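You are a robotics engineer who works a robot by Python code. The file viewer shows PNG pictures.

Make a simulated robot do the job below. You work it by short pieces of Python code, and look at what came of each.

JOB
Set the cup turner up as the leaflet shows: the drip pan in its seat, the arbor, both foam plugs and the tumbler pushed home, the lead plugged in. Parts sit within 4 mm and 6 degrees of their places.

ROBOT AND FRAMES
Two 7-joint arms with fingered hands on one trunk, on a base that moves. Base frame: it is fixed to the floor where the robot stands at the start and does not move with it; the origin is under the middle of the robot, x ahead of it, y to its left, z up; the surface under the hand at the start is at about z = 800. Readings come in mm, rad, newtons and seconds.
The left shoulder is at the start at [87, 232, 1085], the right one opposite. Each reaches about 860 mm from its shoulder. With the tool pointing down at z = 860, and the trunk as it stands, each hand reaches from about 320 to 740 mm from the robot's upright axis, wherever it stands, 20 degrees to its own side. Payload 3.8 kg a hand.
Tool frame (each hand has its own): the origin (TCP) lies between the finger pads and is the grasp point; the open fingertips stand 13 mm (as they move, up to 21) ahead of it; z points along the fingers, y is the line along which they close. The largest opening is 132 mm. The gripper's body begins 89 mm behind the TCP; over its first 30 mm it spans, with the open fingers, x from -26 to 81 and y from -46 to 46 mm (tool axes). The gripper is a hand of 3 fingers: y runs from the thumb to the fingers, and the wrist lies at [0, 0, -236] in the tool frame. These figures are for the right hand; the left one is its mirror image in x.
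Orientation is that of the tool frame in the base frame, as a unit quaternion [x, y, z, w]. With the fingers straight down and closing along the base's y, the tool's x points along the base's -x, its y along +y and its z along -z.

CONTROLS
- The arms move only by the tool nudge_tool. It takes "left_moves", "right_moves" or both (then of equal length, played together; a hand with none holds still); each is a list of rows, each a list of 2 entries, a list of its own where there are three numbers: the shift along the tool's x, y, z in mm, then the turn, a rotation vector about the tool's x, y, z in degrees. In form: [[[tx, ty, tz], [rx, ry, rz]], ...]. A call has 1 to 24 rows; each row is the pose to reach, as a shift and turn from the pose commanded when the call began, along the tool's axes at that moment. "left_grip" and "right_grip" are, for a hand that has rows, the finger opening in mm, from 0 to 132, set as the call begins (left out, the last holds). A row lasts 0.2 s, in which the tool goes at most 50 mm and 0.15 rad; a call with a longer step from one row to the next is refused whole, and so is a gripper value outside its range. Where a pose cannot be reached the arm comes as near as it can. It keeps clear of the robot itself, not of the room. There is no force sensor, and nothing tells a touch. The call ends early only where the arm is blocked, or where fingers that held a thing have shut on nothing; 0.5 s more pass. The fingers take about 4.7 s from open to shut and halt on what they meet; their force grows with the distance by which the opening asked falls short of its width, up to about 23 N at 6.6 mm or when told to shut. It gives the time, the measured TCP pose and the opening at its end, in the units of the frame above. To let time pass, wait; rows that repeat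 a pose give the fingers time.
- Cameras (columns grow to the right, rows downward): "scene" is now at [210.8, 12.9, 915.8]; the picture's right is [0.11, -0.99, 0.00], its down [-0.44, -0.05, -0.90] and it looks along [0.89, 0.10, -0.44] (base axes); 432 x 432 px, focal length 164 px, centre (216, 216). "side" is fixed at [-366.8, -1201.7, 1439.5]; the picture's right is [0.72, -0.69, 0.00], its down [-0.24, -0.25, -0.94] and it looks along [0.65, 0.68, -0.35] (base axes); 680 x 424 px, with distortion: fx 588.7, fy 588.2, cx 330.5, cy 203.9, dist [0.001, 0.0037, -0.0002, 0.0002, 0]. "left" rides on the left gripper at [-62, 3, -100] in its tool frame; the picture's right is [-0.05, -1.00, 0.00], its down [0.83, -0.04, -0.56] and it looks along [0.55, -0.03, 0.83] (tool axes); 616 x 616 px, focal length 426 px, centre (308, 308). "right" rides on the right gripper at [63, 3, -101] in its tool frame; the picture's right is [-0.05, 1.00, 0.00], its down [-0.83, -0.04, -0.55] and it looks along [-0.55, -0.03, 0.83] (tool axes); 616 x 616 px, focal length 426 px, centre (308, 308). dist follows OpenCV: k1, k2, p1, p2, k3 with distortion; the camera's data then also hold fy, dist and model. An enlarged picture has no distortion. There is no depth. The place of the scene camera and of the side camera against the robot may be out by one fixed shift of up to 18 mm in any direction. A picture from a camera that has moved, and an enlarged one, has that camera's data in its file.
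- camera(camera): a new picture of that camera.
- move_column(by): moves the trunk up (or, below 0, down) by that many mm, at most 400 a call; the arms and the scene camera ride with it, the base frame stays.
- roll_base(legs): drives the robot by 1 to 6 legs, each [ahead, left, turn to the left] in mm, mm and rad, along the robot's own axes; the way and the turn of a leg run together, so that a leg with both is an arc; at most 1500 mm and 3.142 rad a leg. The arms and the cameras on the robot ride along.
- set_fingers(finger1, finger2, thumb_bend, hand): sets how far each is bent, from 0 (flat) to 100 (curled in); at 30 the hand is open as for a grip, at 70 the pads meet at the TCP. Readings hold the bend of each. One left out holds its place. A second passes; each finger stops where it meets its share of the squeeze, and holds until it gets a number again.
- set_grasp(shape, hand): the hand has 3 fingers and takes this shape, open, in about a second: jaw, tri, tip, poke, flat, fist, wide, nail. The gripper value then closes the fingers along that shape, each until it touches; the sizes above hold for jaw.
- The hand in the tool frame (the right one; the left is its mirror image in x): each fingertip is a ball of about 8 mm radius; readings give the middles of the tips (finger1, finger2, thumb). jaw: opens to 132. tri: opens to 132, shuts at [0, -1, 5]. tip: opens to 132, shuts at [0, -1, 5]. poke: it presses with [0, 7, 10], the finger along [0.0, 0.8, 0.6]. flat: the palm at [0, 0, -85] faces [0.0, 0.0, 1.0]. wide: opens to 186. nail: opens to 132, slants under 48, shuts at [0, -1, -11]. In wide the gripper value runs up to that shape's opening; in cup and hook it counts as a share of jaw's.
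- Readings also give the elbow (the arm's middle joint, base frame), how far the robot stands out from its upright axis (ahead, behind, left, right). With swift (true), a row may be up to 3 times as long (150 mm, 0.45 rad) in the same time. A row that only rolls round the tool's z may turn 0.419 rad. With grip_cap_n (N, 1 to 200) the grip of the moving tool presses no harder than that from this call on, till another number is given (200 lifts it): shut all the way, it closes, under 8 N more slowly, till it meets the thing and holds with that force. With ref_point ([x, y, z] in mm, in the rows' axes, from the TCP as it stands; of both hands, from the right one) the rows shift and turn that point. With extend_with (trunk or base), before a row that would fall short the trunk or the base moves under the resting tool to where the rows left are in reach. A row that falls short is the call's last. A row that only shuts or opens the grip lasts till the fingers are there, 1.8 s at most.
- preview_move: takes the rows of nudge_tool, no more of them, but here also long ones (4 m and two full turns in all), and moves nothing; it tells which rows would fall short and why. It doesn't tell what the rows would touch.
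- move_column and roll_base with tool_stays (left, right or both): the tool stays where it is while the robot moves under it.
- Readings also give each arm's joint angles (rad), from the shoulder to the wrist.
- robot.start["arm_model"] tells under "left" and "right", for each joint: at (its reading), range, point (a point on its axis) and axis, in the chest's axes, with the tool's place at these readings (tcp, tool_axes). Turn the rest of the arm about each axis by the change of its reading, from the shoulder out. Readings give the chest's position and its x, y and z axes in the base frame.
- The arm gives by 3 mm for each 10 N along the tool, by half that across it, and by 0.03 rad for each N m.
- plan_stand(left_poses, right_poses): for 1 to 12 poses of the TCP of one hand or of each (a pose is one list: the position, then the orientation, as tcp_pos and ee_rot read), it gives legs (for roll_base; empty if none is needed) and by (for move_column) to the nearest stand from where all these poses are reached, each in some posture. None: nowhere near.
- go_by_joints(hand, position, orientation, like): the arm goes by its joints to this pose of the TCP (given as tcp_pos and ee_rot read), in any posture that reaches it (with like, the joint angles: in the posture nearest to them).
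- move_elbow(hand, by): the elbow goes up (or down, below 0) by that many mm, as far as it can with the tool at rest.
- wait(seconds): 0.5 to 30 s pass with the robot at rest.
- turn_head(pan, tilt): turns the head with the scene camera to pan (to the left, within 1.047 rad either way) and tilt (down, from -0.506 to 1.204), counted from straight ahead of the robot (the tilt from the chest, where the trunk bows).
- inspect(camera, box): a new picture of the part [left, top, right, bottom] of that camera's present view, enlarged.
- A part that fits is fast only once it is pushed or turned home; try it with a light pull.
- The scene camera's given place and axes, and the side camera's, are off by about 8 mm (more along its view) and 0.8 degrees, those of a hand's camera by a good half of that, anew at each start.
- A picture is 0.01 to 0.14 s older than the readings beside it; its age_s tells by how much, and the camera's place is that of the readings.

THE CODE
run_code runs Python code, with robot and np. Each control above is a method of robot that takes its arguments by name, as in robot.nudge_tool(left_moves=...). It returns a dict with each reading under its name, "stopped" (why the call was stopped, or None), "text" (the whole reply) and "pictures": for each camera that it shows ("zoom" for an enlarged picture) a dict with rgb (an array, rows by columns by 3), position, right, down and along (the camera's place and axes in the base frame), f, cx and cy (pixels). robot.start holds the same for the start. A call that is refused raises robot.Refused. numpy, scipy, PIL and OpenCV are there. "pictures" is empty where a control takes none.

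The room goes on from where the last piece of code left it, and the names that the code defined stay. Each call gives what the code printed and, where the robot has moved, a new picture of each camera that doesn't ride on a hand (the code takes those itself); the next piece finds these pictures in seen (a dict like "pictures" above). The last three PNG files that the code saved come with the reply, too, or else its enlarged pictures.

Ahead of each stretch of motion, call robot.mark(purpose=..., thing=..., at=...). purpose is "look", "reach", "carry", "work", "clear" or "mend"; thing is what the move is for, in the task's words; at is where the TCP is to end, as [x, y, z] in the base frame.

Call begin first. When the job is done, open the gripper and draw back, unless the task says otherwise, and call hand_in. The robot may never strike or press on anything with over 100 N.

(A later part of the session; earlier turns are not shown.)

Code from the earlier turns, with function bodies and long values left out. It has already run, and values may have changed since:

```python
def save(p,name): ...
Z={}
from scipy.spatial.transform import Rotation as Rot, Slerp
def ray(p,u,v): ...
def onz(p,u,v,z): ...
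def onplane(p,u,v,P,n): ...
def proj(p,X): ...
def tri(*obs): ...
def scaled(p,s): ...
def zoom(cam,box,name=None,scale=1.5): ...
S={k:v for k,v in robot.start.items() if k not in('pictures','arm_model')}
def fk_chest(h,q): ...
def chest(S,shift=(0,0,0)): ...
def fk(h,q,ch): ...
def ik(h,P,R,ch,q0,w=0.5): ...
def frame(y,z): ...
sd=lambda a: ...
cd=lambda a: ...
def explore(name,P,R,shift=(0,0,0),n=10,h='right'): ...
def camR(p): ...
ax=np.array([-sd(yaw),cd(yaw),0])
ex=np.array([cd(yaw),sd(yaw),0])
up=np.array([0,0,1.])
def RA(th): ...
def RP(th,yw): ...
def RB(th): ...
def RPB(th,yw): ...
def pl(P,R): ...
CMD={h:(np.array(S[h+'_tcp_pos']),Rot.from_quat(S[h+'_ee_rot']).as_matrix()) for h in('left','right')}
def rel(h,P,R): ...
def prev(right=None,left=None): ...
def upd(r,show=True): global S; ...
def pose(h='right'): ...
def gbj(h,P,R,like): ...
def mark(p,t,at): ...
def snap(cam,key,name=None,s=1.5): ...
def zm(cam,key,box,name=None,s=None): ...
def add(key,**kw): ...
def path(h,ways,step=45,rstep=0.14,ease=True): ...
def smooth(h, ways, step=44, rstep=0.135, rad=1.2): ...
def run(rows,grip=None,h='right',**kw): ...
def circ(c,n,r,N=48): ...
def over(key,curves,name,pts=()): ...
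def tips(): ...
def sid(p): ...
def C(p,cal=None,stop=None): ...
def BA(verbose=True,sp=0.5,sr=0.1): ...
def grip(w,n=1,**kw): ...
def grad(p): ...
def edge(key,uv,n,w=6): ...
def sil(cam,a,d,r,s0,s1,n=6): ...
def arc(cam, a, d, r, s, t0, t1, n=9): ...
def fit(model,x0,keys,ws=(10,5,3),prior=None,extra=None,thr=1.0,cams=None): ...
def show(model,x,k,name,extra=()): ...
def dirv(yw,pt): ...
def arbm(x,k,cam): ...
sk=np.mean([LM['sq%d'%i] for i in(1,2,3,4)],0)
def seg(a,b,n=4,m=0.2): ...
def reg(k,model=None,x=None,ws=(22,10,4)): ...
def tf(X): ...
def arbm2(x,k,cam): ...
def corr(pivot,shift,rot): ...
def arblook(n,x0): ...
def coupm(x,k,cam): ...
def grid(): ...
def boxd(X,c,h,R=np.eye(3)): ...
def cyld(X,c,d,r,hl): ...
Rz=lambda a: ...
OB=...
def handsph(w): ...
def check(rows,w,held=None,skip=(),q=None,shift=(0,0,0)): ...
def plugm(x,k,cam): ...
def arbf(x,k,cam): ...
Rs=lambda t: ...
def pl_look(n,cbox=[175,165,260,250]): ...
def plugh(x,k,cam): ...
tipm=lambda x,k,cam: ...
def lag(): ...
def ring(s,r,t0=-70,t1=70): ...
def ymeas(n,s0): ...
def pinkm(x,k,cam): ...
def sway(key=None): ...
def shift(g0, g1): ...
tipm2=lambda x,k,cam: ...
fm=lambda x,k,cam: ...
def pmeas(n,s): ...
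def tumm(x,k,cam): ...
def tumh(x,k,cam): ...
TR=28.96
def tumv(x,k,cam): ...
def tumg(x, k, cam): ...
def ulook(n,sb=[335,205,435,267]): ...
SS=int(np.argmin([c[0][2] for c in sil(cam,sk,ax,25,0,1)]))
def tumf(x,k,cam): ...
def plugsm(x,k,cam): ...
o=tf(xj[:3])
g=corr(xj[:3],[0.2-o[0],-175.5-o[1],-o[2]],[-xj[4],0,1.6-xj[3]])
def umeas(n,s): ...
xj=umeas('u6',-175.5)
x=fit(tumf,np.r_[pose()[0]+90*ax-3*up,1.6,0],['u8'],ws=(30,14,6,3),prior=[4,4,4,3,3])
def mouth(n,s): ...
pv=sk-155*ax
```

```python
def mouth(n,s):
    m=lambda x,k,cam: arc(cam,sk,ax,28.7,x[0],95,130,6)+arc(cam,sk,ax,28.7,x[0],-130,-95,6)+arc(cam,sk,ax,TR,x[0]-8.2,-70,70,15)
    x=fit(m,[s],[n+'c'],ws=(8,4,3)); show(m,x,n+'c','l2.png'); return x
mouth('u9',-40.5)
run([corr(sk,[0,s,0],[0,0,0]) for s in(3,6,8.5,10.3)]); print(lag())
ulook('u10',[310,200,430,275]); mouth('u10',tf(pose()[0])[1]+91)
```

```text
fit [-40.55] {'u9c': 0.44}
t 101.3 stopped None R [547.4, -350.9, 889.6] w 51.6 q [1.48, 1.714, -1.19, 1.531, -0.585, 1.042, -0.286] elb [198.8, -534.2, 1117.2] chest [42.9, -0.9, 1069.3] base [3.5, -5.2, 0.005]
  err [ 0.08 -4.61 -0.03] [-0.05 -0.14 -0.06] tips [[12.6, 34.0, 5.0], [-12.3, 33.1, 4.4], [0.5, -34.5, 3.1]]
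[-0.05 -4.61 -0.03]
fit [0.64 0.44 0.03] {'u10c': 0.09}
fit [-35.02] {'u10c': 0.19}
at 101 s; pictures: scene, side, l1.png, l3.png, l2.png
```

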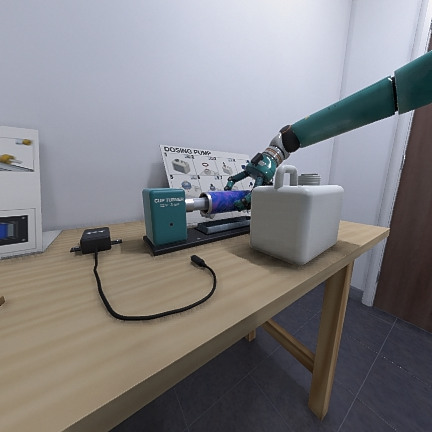

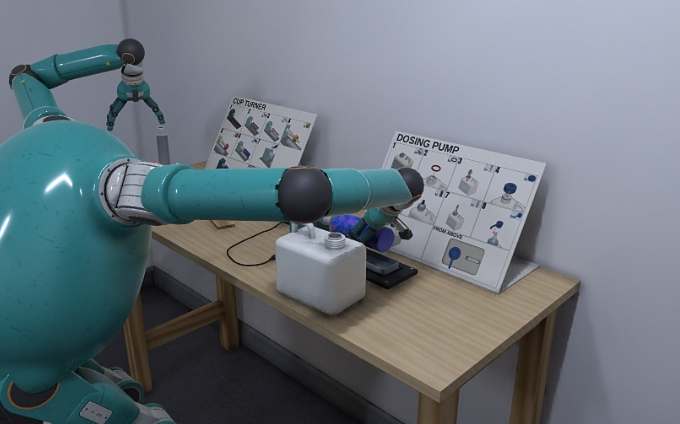

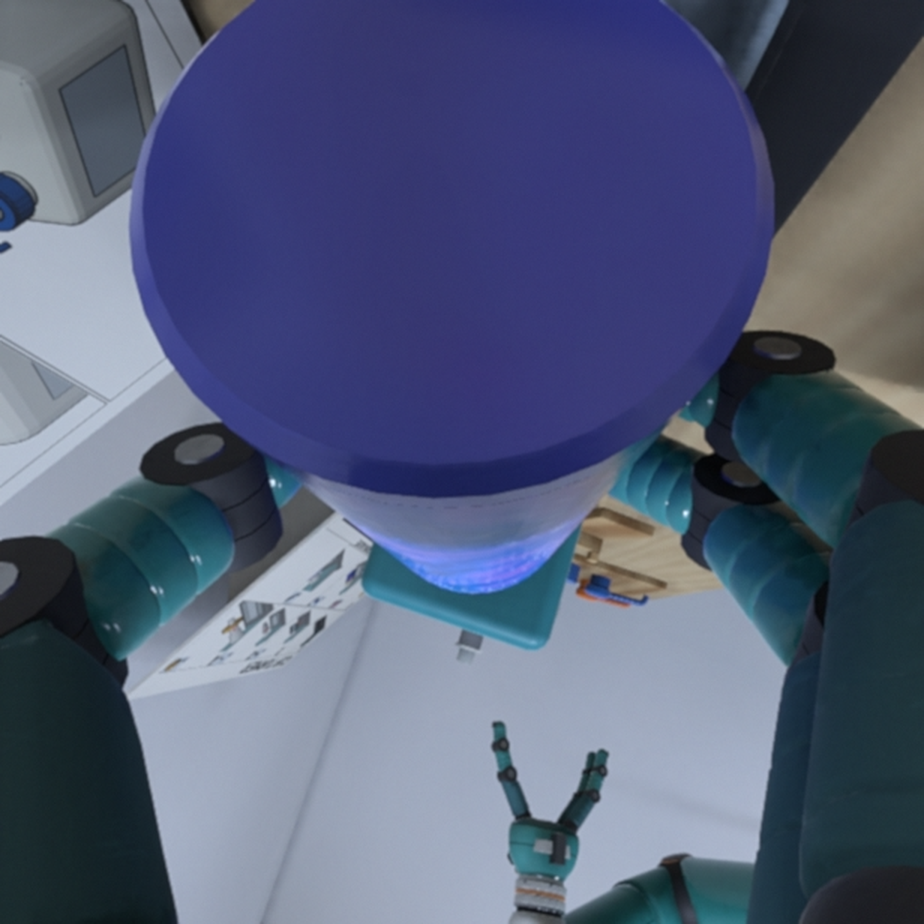

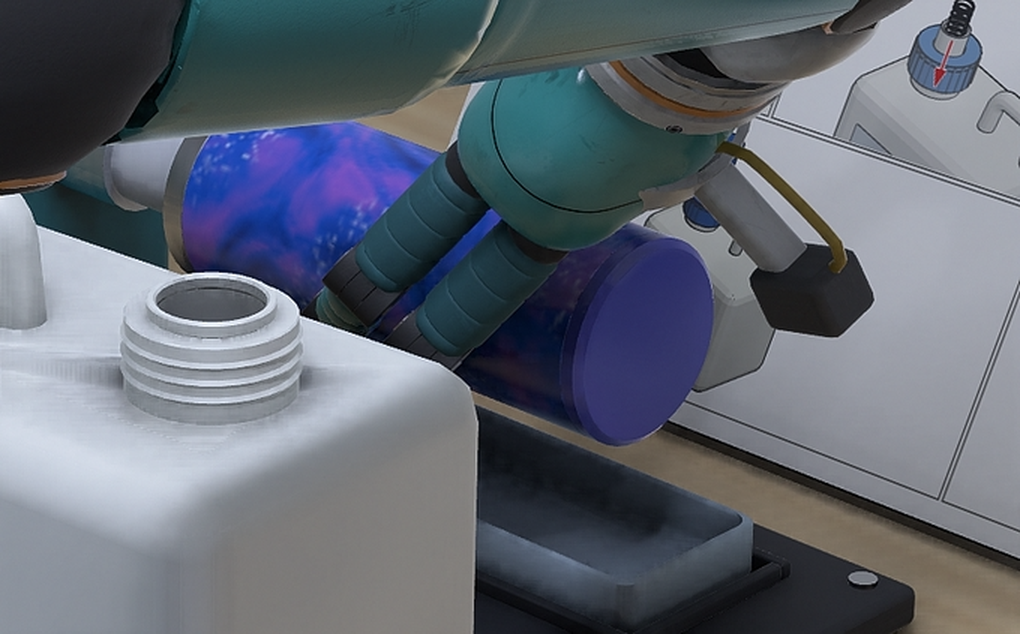

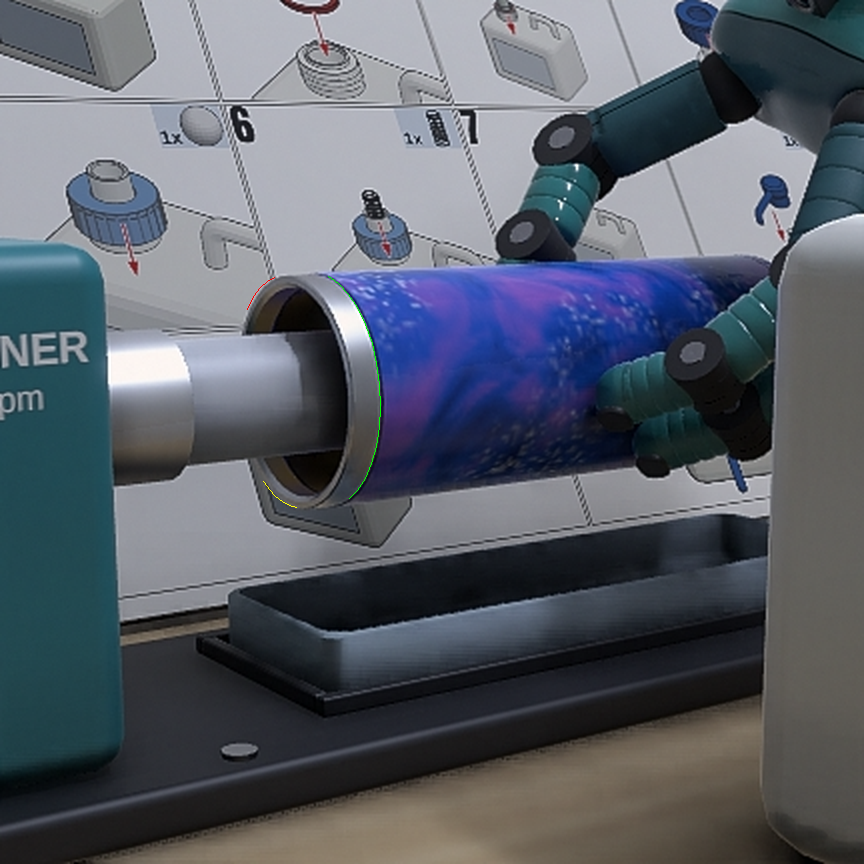

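```python
run([corr(sk,[0,s,-0.1],[0,0,0]) for s in(-3.5,-6.1)]); print(lag())
ulook('u11',[310,200,430,275]); mouth('u11',-35)
zm('scene','j0',[150,205,225,280],'l1.png');
```

```text
t 102.0 stopped None R [547.6, -351.3, 889.6] w 51.6 q [1.477, 1.712, -1.189, 1.52, -0.578, 1.052, -0.297] elb [203.2, -537.8, 1116.6] chest [42.5, 0.1, 1069.4] base [3.5, -5.0, 0.005]
  err [0.11 1.09 0.07] [-0.01 -0.12  0.13] tips [[12.6, 34.0, 5.0], [-12.3, 33.1, 4.4], [0.5, -34.5, 3.1]]
[0.14 1.08 0.07]
fit [0.5  0.38 0.03] {'u11c': 0.13}
fit [-35.01] {'u11c': 0.24}
at 102 s; pictures: scene, side, l3.png, l2.png, l1.png
```

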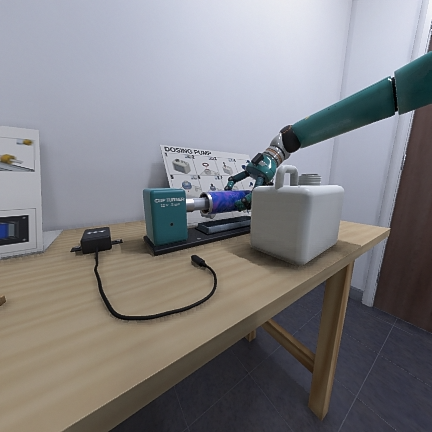

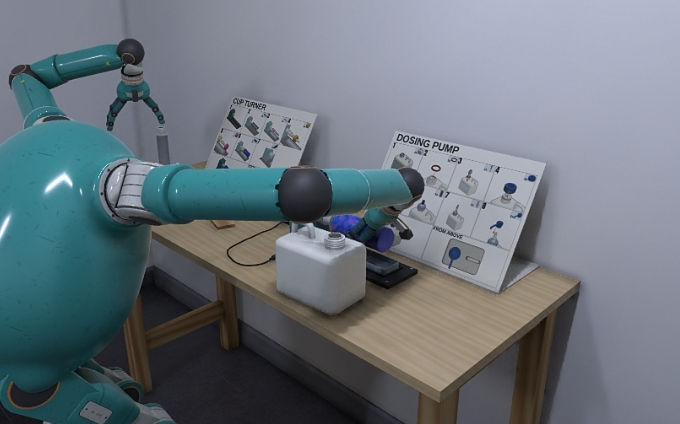

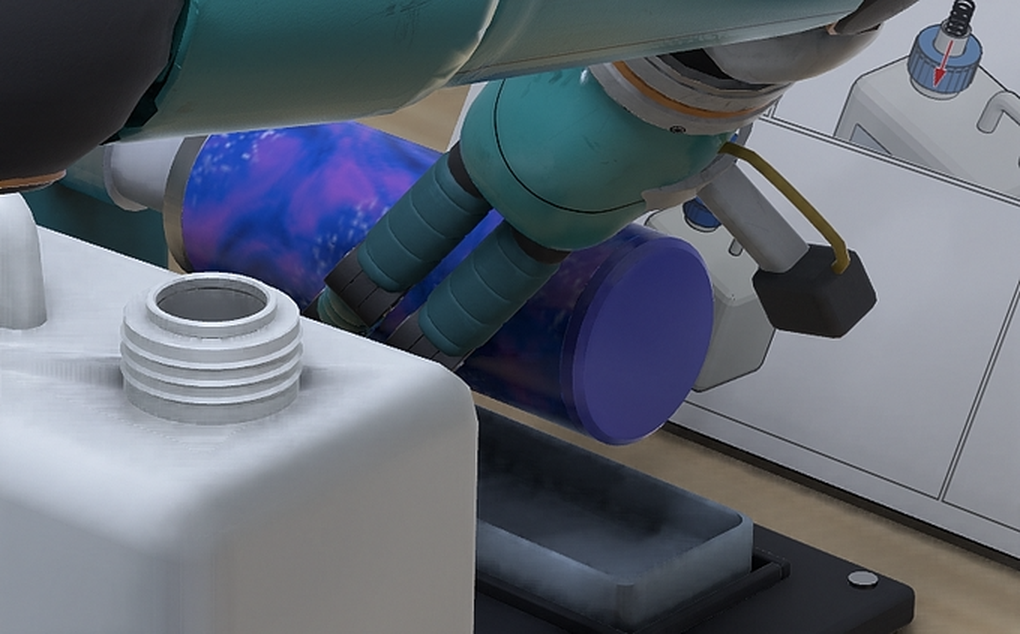

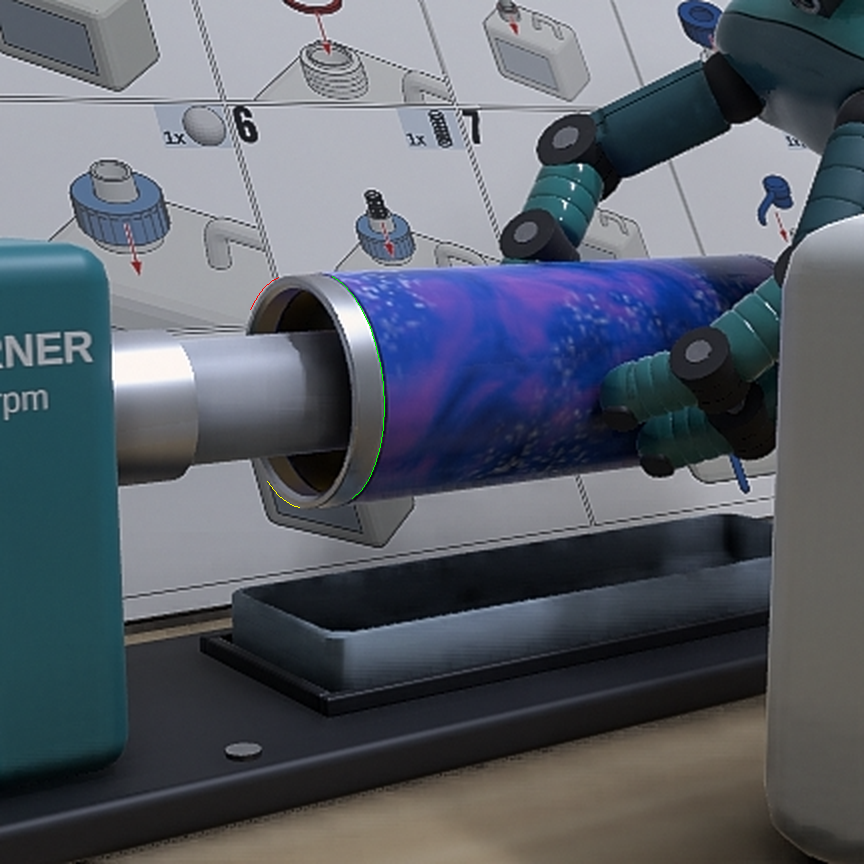

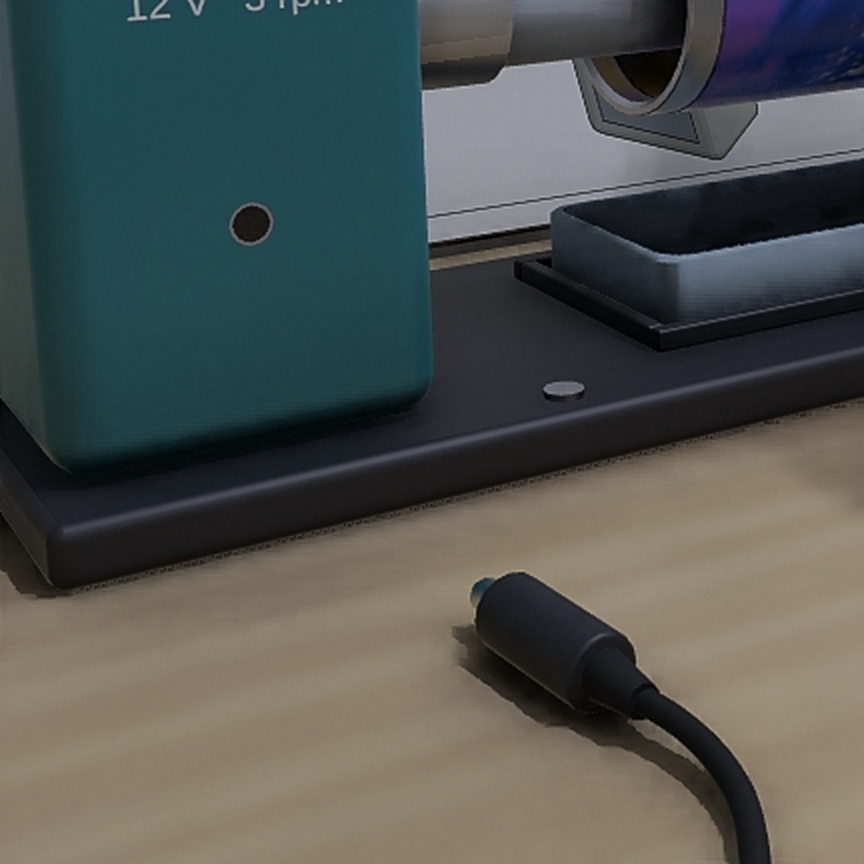

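```python
def leadm(x,k,cam):
    f=np.array(x[:3]); d=np.array([cd(x[3]),sd(x[3]),0]); r,L,rp,Lp=x[4:8]  # f: body's front face
    o=sil(cam,f,d,r,-L+2,-2,6)
    if k=='m1': o+=arc(cam,f,d,r,0,-60,60,5)+arc(cam,f,d,r,-L,-80,-50,3)+arc(cam,f,d,r,-L,50,80,3)+sil(cam,f,d,rp,2,6,4)+[seg(f+Lp*d-1.5*np.cross(up,d),f+Lp*d+1.5*np.cross(up,d),3,0)]
    return o
f0=onz(C('m1'),703,417,807.5); print(f0)
xl=fit(leadm,np.r_[f0,7,6.7,26,3.2,9],['m1','j0','c_mot'],ws=(10,5,3),prior=[2,2,2,3,1,2,1,2]); show(leadm,xl,'m1','l2.png')
OB['tumb']=lambda X:cyld(X,sk-113*ax,ax,29,78)
Pc,Rc=CMD['right']; upl=Rot.from_rotvec(-20*ax,degrees=True).apply(up)
Rl_=RPB(35,xl[3]); sl=Slerp([0,1],Rot.from_matrix([Rc,Rl_])); print(Rot.from_matrix(Rc.T@Rl_).magnitude())
mark('clear','tumbler',[500,-300,1000])
run([corr(sk,[0,1.3,0.1],[0,0,0])]*3,grip=80)
rows=smooth('right',[(Pc+70*upl,Rs(0.02)),([500,-290,1000],Rs(0.25))],rad=0.8); check(rows,80)
if S['right_gripper_width']>68:
    run(rows,grip=100)
    mark('reach','lead',[417,-180,816])
    r=robot.set_grasp(shape='tip',hand='right'); upd(r); print(r['text'])
    snap('right','g1','l1.png'); zm('scene','g1c',[140,60,320,240],'l3.png');
```

```text
[ 432.01 -178.23  807.5 ]
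fit [ 431.77 -177.76  807.05    7.79    6.16   25.61    2.25    8.34] {'m1': 0.1, 'j0': 0.25, 'c_mot': 0.22}
1.8632050372682383
t 103.0 stopped None R [547.8, -350.6, 890.5] w 75.9 q [1.478, 1.71, -1.187, 1.524, -0.581, 1.047, -0.293] elb [203.2, -537.8, 1116.6] chest [42.6, 0.0, 1069.4] base [3.5, -5.1, 0.005]
  err [0.35 0.49 0.87] [ 0.01 -0.16  0.22] tips [[12.5, 46.8, 4.9], [-11.4, 47.0, 5.3], [0.3, -46.9, 4.5]]
{'arbor': (28, 0, 0), 'pan': (37, 0, 0), 'jug': (6, 1, 2), 'jugtop': (23, 3, 6), 'plugs': (15, 0, 0), 'tumb': (10, 0, 0)} q [ 1.71  1.82 -1.02  1.86 -0.91  1.19 -0.1 ]
t 104.7 stopped None R [499.0, -290.8, 1000.5] w 97.4 q [1.689, 1.813, -0.983, 1.862, -0.916, 1.203, -0.087] elb [178.1, -535.4, 1149.4] chest [42.7, 0.1, 1069.4] base [3.5, -5.1, 0.005]
  err [-1.  -0.8  0.5] [-0.23 -0.   -0.1 ] tips [[11.5, 57.1, 5.1], [-11.5, 57.8, 4.5], [0.8, -58.9, 4.7]]
t 105.6 stopped None R [499.1, -291.0, 1000.2] w 131.1 q [1.688, 1.813, -0.983, 1.861, -0.913, 1.203, -0.089] elb [178.1, -535.4, 1149.4] chest [42.6, 0.0, 1069.4] base [3.5, -5.1, 0.005]
clock: 105.6
left_tcp_pos: [385.2, 439.3, 1040.4]
left_ee_rot: [-0.56, 0.8, 0.125, 0.176]
left_gripper_width: 131.9
left_shape: jaw
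left_bend: [30.0, 30.0, 30.0]
left_fingertips: [[-11.6, 74.8, 4.3], [11.8, 74.1, 4.7], [0.3, -75.5, 3.8]]
left_joint angles: [2.002, 1.941, -1.026, 2.194, -1.47, 1.967, 0.342]
left_elbow: [136.7, 539.9, 1176.9]
right_tcp_pos: [499.1, -291.0, 1000.2]
right_ee_rot: [0.838, -0.459, -0.027, -0.294]
right_gripper_width: 131.1
right_shape: tip
right_bend: [31.0, 31.0, 30.0]
right_fingertips: [[12.4, 72.8, 4.5], [-12.0, 73.0, 5.0], [0.0, -73.6, 4.5]]
right_joint angles: [1.688, 1.813, -0.983, 1.861, -0.913, 1.203, -0.089]
right_elbow: [178.1, -535.4, 1149.4]
trunk travel left (down, up): [-370.0, 112.0]
robot x, y, heading: [3.5, -5.1, 0.005]
stands out: [575.0, 280.0, 613.0, 608.0]
chest position: [42.6, 0.0, 1069.4]
chest axes: [[0.8885, 0.0, -0.4588], [0.0, 1.0, 0.0], [0.4588, 0.0, 0.8885]]
head pan, tilt: [-0.552, 0.201]
at 106 s; pictures: scene, side, l2.png, l1.png, l3.png
```

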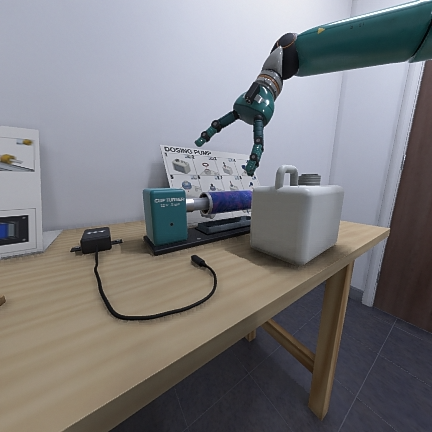

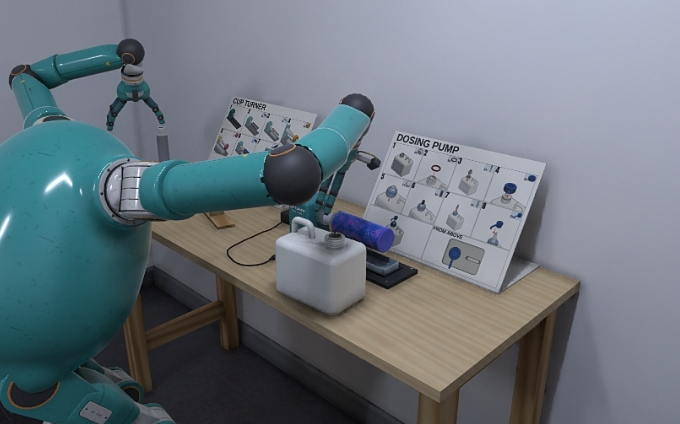

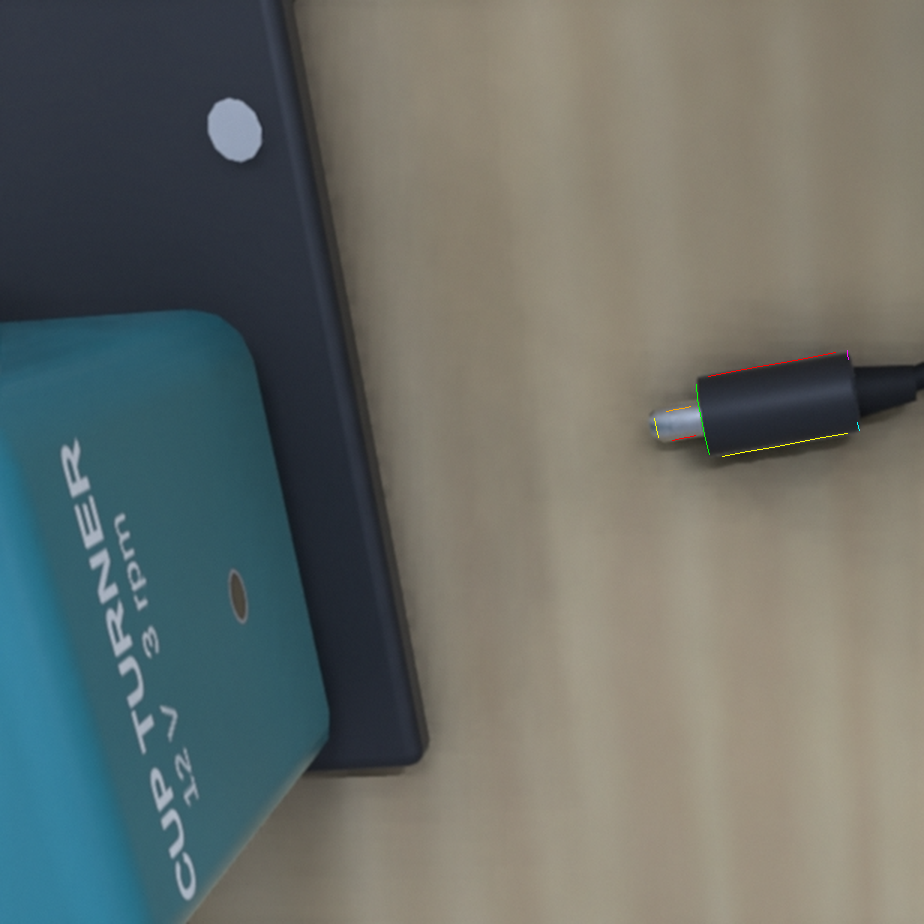

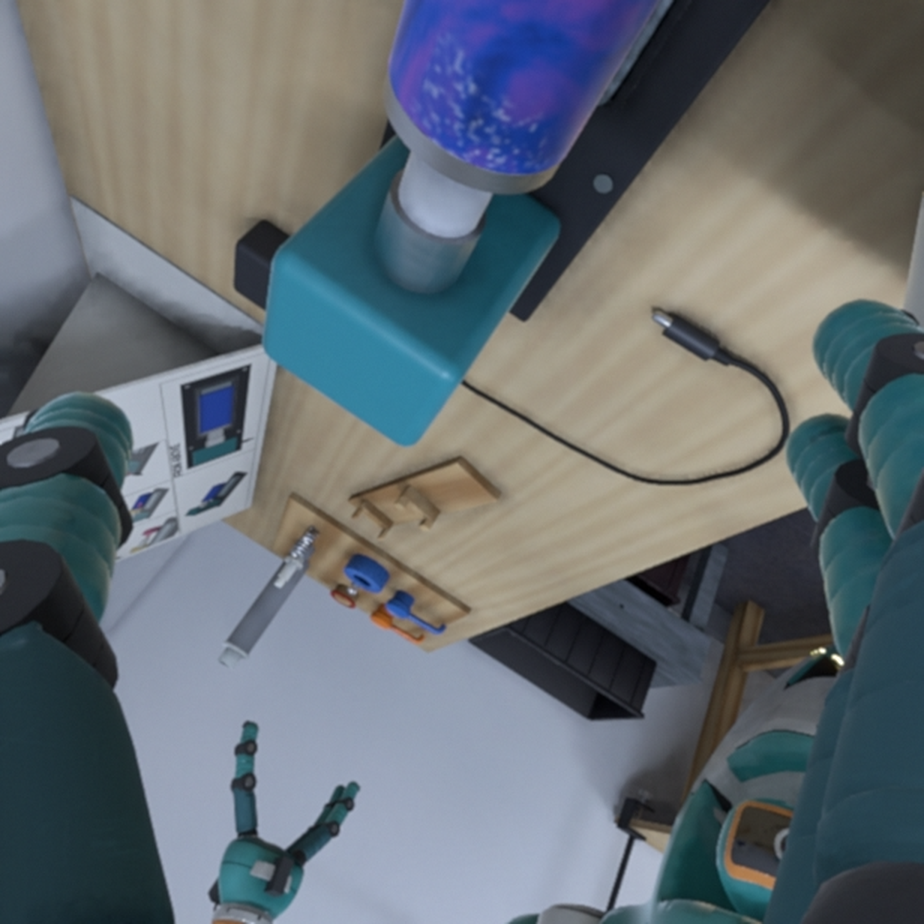

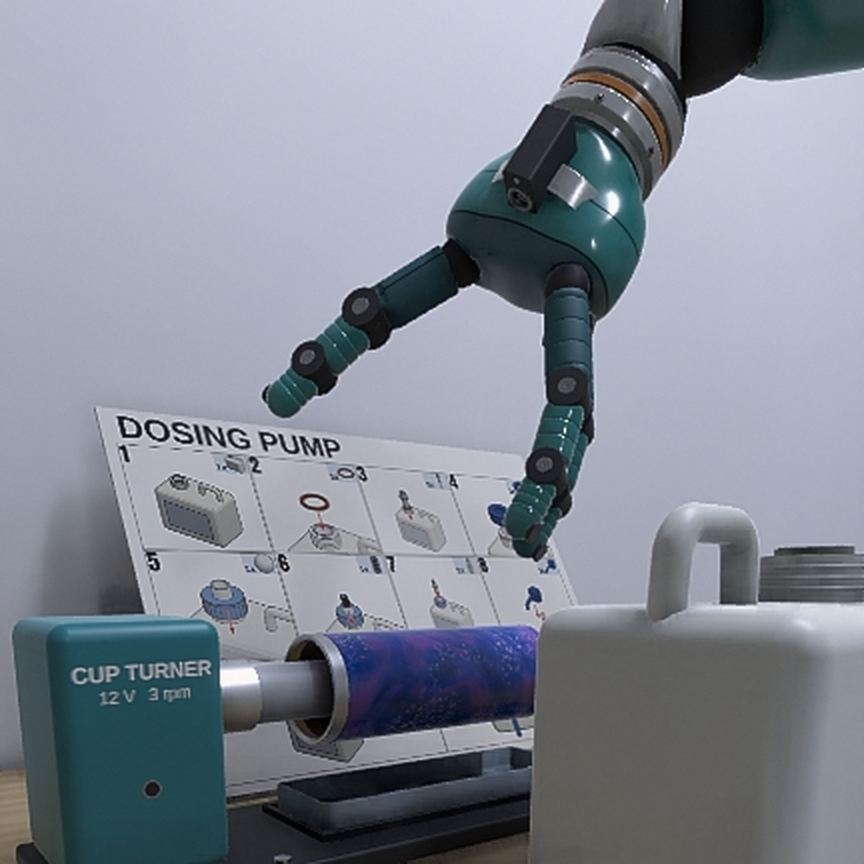

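```python
dl=np.array([cd(xl[3]),sd(xl[3]),0]); Rl_=RPB(18,xl[3]); Pl=xl[:3]-16*dl
Pc,Rc=CMD['right']; sl=Slerp([0,1],Rot.from_matrix([Rc,Rl_]))
rows=smooth('right',[([418,-190,975],Rs(0.8)),(Pl+[0,0,50],Rl_)],rad=1.0,step=25,rstep=0.11); print(len(rows)); check(rows,90); prev(rows)
run(rows,grip=24)
snap('right','g2','l1.png'); zm('scene','g2c',[130,140,280,290],'l2.png');
```

```text
17
{'table': (38, 16, 4), 'jug': (23, 13, 6), 'jugtop': (7, 5, 5)} q [ 1.72  1.38 -1.13  2.48 -1.82  1.46 -0.18]
every row is in reach
right fingertips at the last pose, as now bent (base frame): [[439.0, -250.0, 856.0], [416.0, -254.0, 848.0], [407.0, -106.0, 852.0]]
t 109.5 stopped None R [417.7, -181.4, 856.5] w 22.7 q [1.758, 1.393, -1.173, 2.477, -1.817, 1.436, -0.169] elb [296.9, -483.2, 1101.8] chest [42.2, 0.6, 1067.8] base [3.5, -5.1, 0.005]
  err [ 1.78 -1.47 -0.55] [ 0.08  0.02 -0.23] tips [[11.7, 19.9, 4.9], [-11.8, 19.9, 5.3], [0.1, -20.9, 4.3]]
at 110 s; pictures: scene, side, l1.png, l2.png
```

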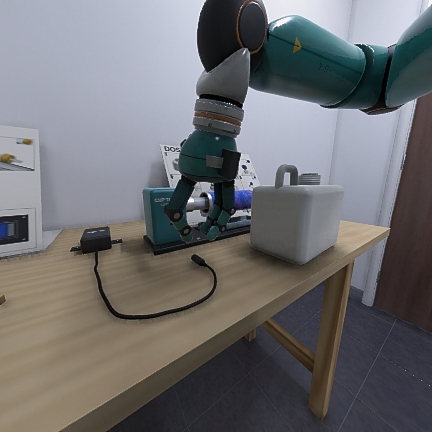

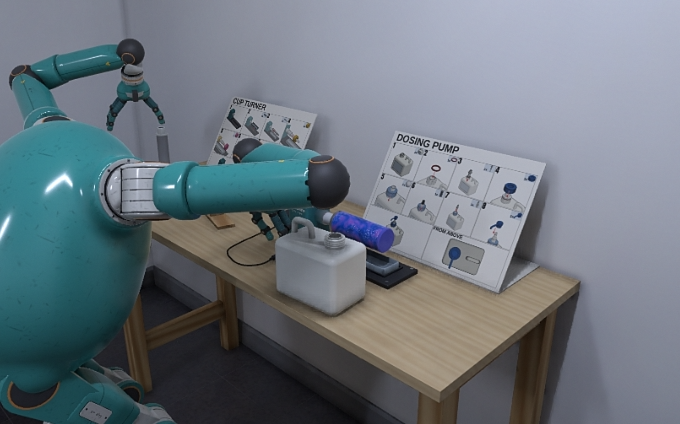

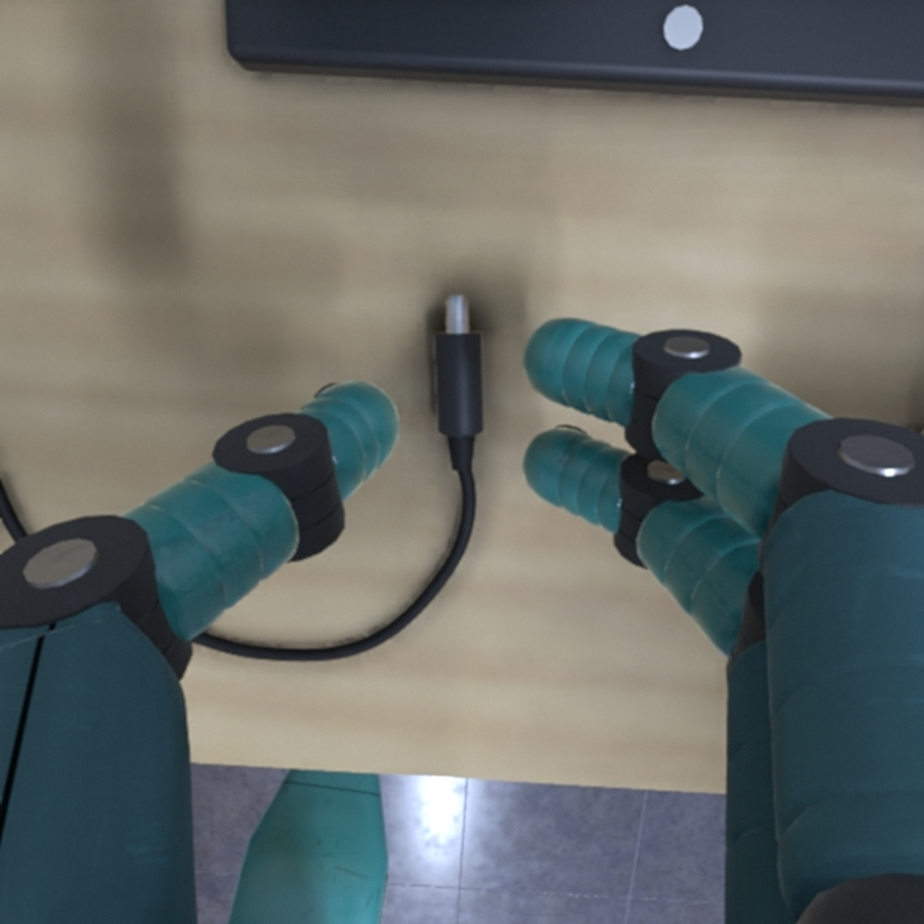

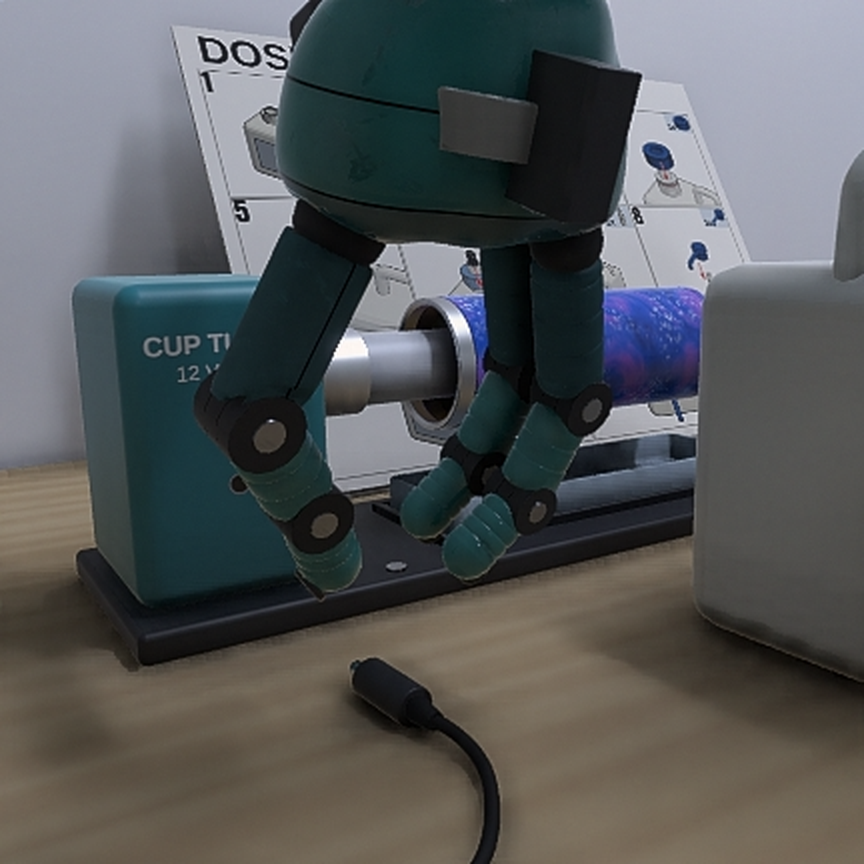

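```python
print(S.keys())
print(S['text'] if 'text' in S else '')
snap('right','r_l1','r_l1.png')
snap('scene','s_l1','s_l1.png')
snap('side','d_l1','d_l1.png')
```

```text
dict_keys(['stopped', 'text', 'clock', 'left_tcp_pos', 'left_ee_rot', 'left_gripper_width', 'left_shape', 'left_bend', 'left_fingertips', 'left_joint angles', 'left_elbow', 'right_tcp_pos', 'right_ee_rot', 'right_gripper_width', 'right_shape', 'right_bend', 'right_fingertips', 'right_joint angles', 'right_elbow', 'trunk travel left (down, up)', 'robot x, y, heading', 'stands out', 'chest position', 'chest axes', 'head pan, tilt', "right joints allow a turn about the tool's z of"])
clock: 109.5
left_tcp_pos: [385.2, 439.2, 1040.4]
left_ee_rot: [-0.56, 0.8, 0.125, 0.176]
left_gripper_width: 131.9
left_shape: jaw
left_bend: [30.0, 30.0, 30.0]
left_fingertips: [[-11.6, 74.8, 4.3], [11.8, 74.1, 4.7], [0.3, -75.5, 3.8]]
left_joint angles: [2.004, 1.939, -1.025, 2.192, -1.468, 1.97, 0.34]
left_elbow: [136.8, 538.7, 1173.4]
right_tcp_pos: [417.7, -181.4, 856.5]
right_ee_rot: [0.986, 0.065, 0.156, -0.011]
right_gripper_width: 22.7
right_shape: tip
right_bend: [63.0, 63.0, 63.0]
right_fingertips: [[11.7, 19.9, 4.9], [-11.8, 19.9, 5.3], [0.1, -20.9, 4.3]]
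right_joint angles: [1.758, 1.393, -1.173, 2.477, -1.817, 1.436, -0.169]
right_elbow: [296.9, -483.2, 1101.8]
right joints allow a turn about the tool's z of: [3.142, -2.793]
trunk travel left (down, up): [-370.0, 112.0]
robot x, y, heading: [3.5, -5.1, 0.005]
stands out: [470.0, 280.0, 613.0, 550.0]
chest position: [42.2, 0.6, 1067.8]
chest axes: [[0.8878, 0.0, -0.4602], [0.0, 1.0, 0.0], [0.4602, 0.0, 0.8878]]
head pan, tilt: [-0.552, 0.201]
at 110 s; pictures: r_l1.png, s_l1.png, d_l1.png
```

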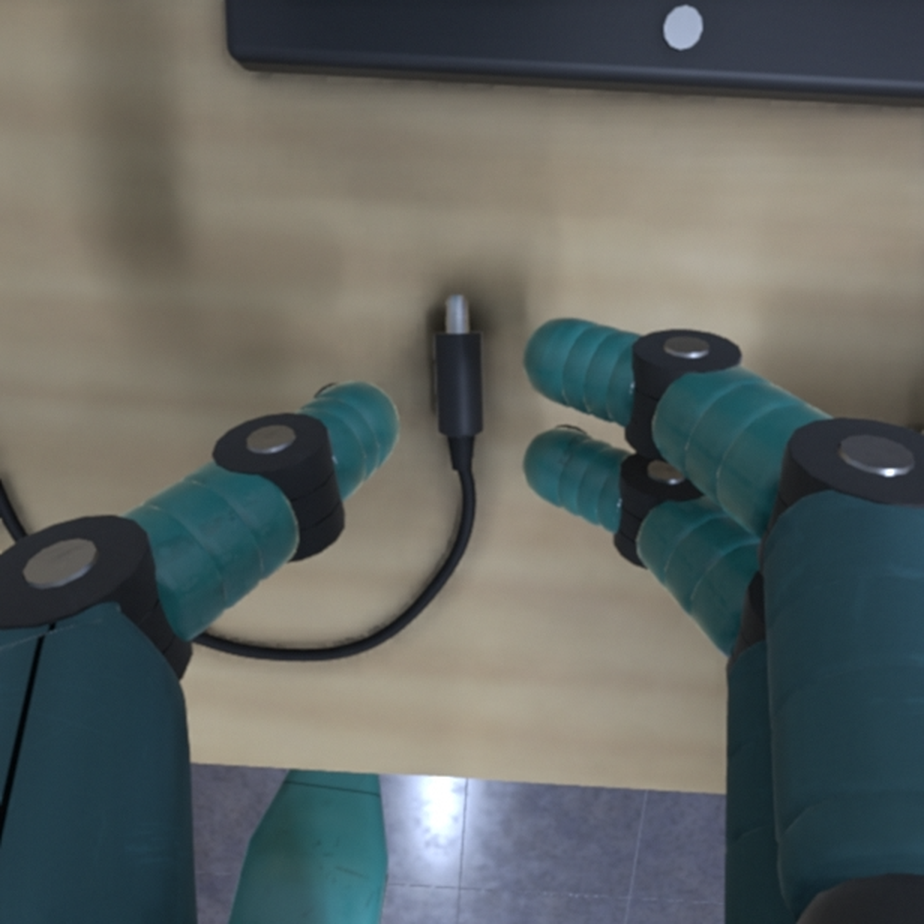

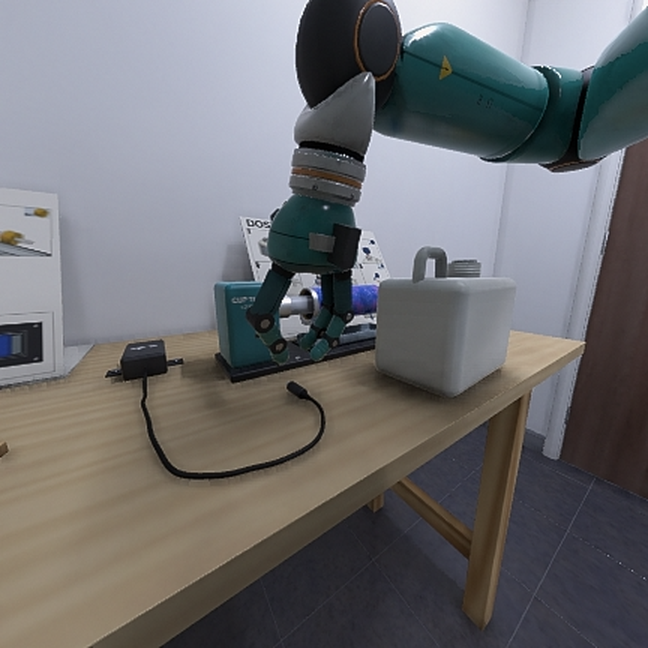

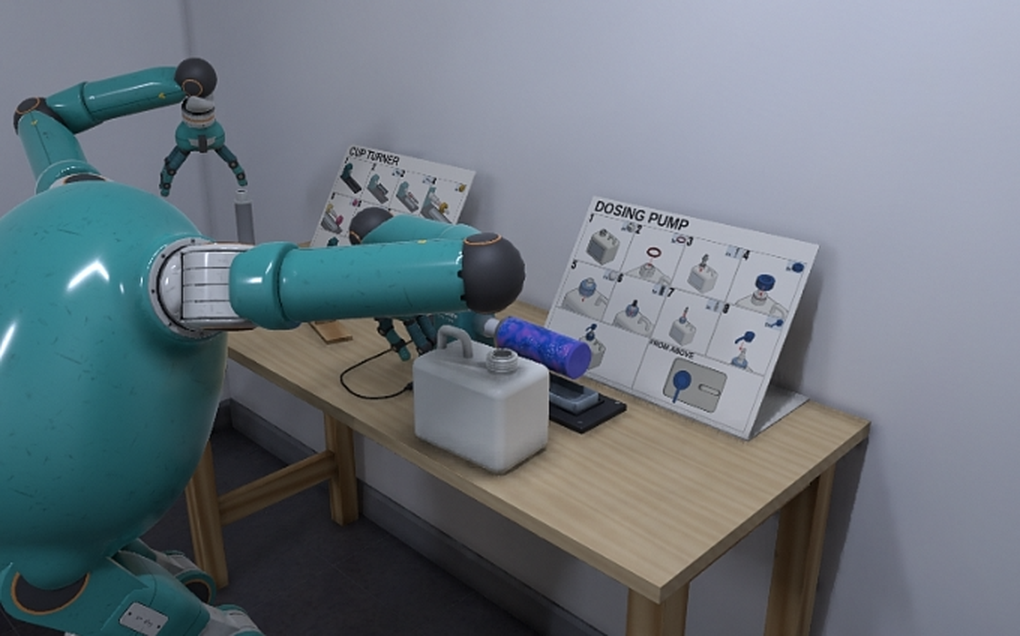

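```python
print([j['range'] for j in robot.start['arm_model']['right']['joints']] if 'joints' in robot.start['arm_model']['right'] else robot.start['arm_model']['right'])
zm('right','f1',[330,190,530,390],'f1.png')
zm('right','pl2',[235,185,385,335],'pl2.png')
zm('scene','sh1',[150,165,255,270],'sh1.png')
print(xl, Z['f1']['rgb'].shape, Z['sh1']['rgb'].shape)
```

```text
{'at': [0.57055, 2.55987, 0.55344, 1.98933, -0.46949, 1.57219, 2.40873], 'range': [[-1.15192, 2.96706], [-0.40143, 2.56563], [-2.56563, 2.56563], [0.03491, 2.51327], [-2.86234, 2.86234], [-2.00713, 2.00713], [-3.00197, 3.00197]], 'point': [[20.0, -173.9, 0.0], [31.0, -242.0, 3.1], [-2.2, -298.0, 74.6], [-65.0, -412.2, 261.2], [-11.8, -350.4, 318.5], [108.3, -200.0, 380.9], [133.6, -200.0, 332.1]], 'axis': [[0.0, -0.9553, 0.2955], [-0.8416, -0.1596, -0.516], [-0.3435, -0.5792, 0.7393], [-0.797, 0.5962, 0.0968], [0.5936, 0.7434, 0.3084], [-0.6601, 0.6689, -0.3418], [0.4595, -0.0004, -0.8882]], 'slides': [False, False, False, False, False, False, False], 'tcp': [216.9, -200.1, 171.0], 'tool_axes': [[-0.8882, -0.0002, -0.4595], [0.0, 1.0, -0.0005], [0.4595, -0.0004, -0.8882]]}
[ 431.77 -177.76  807.05    7.79    6.16   25.61    2.25    8.34] (924, 924, 3) (864, 864, 3)
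at 110 s; pictures: f1.png, pl2.png, sh1.png
```

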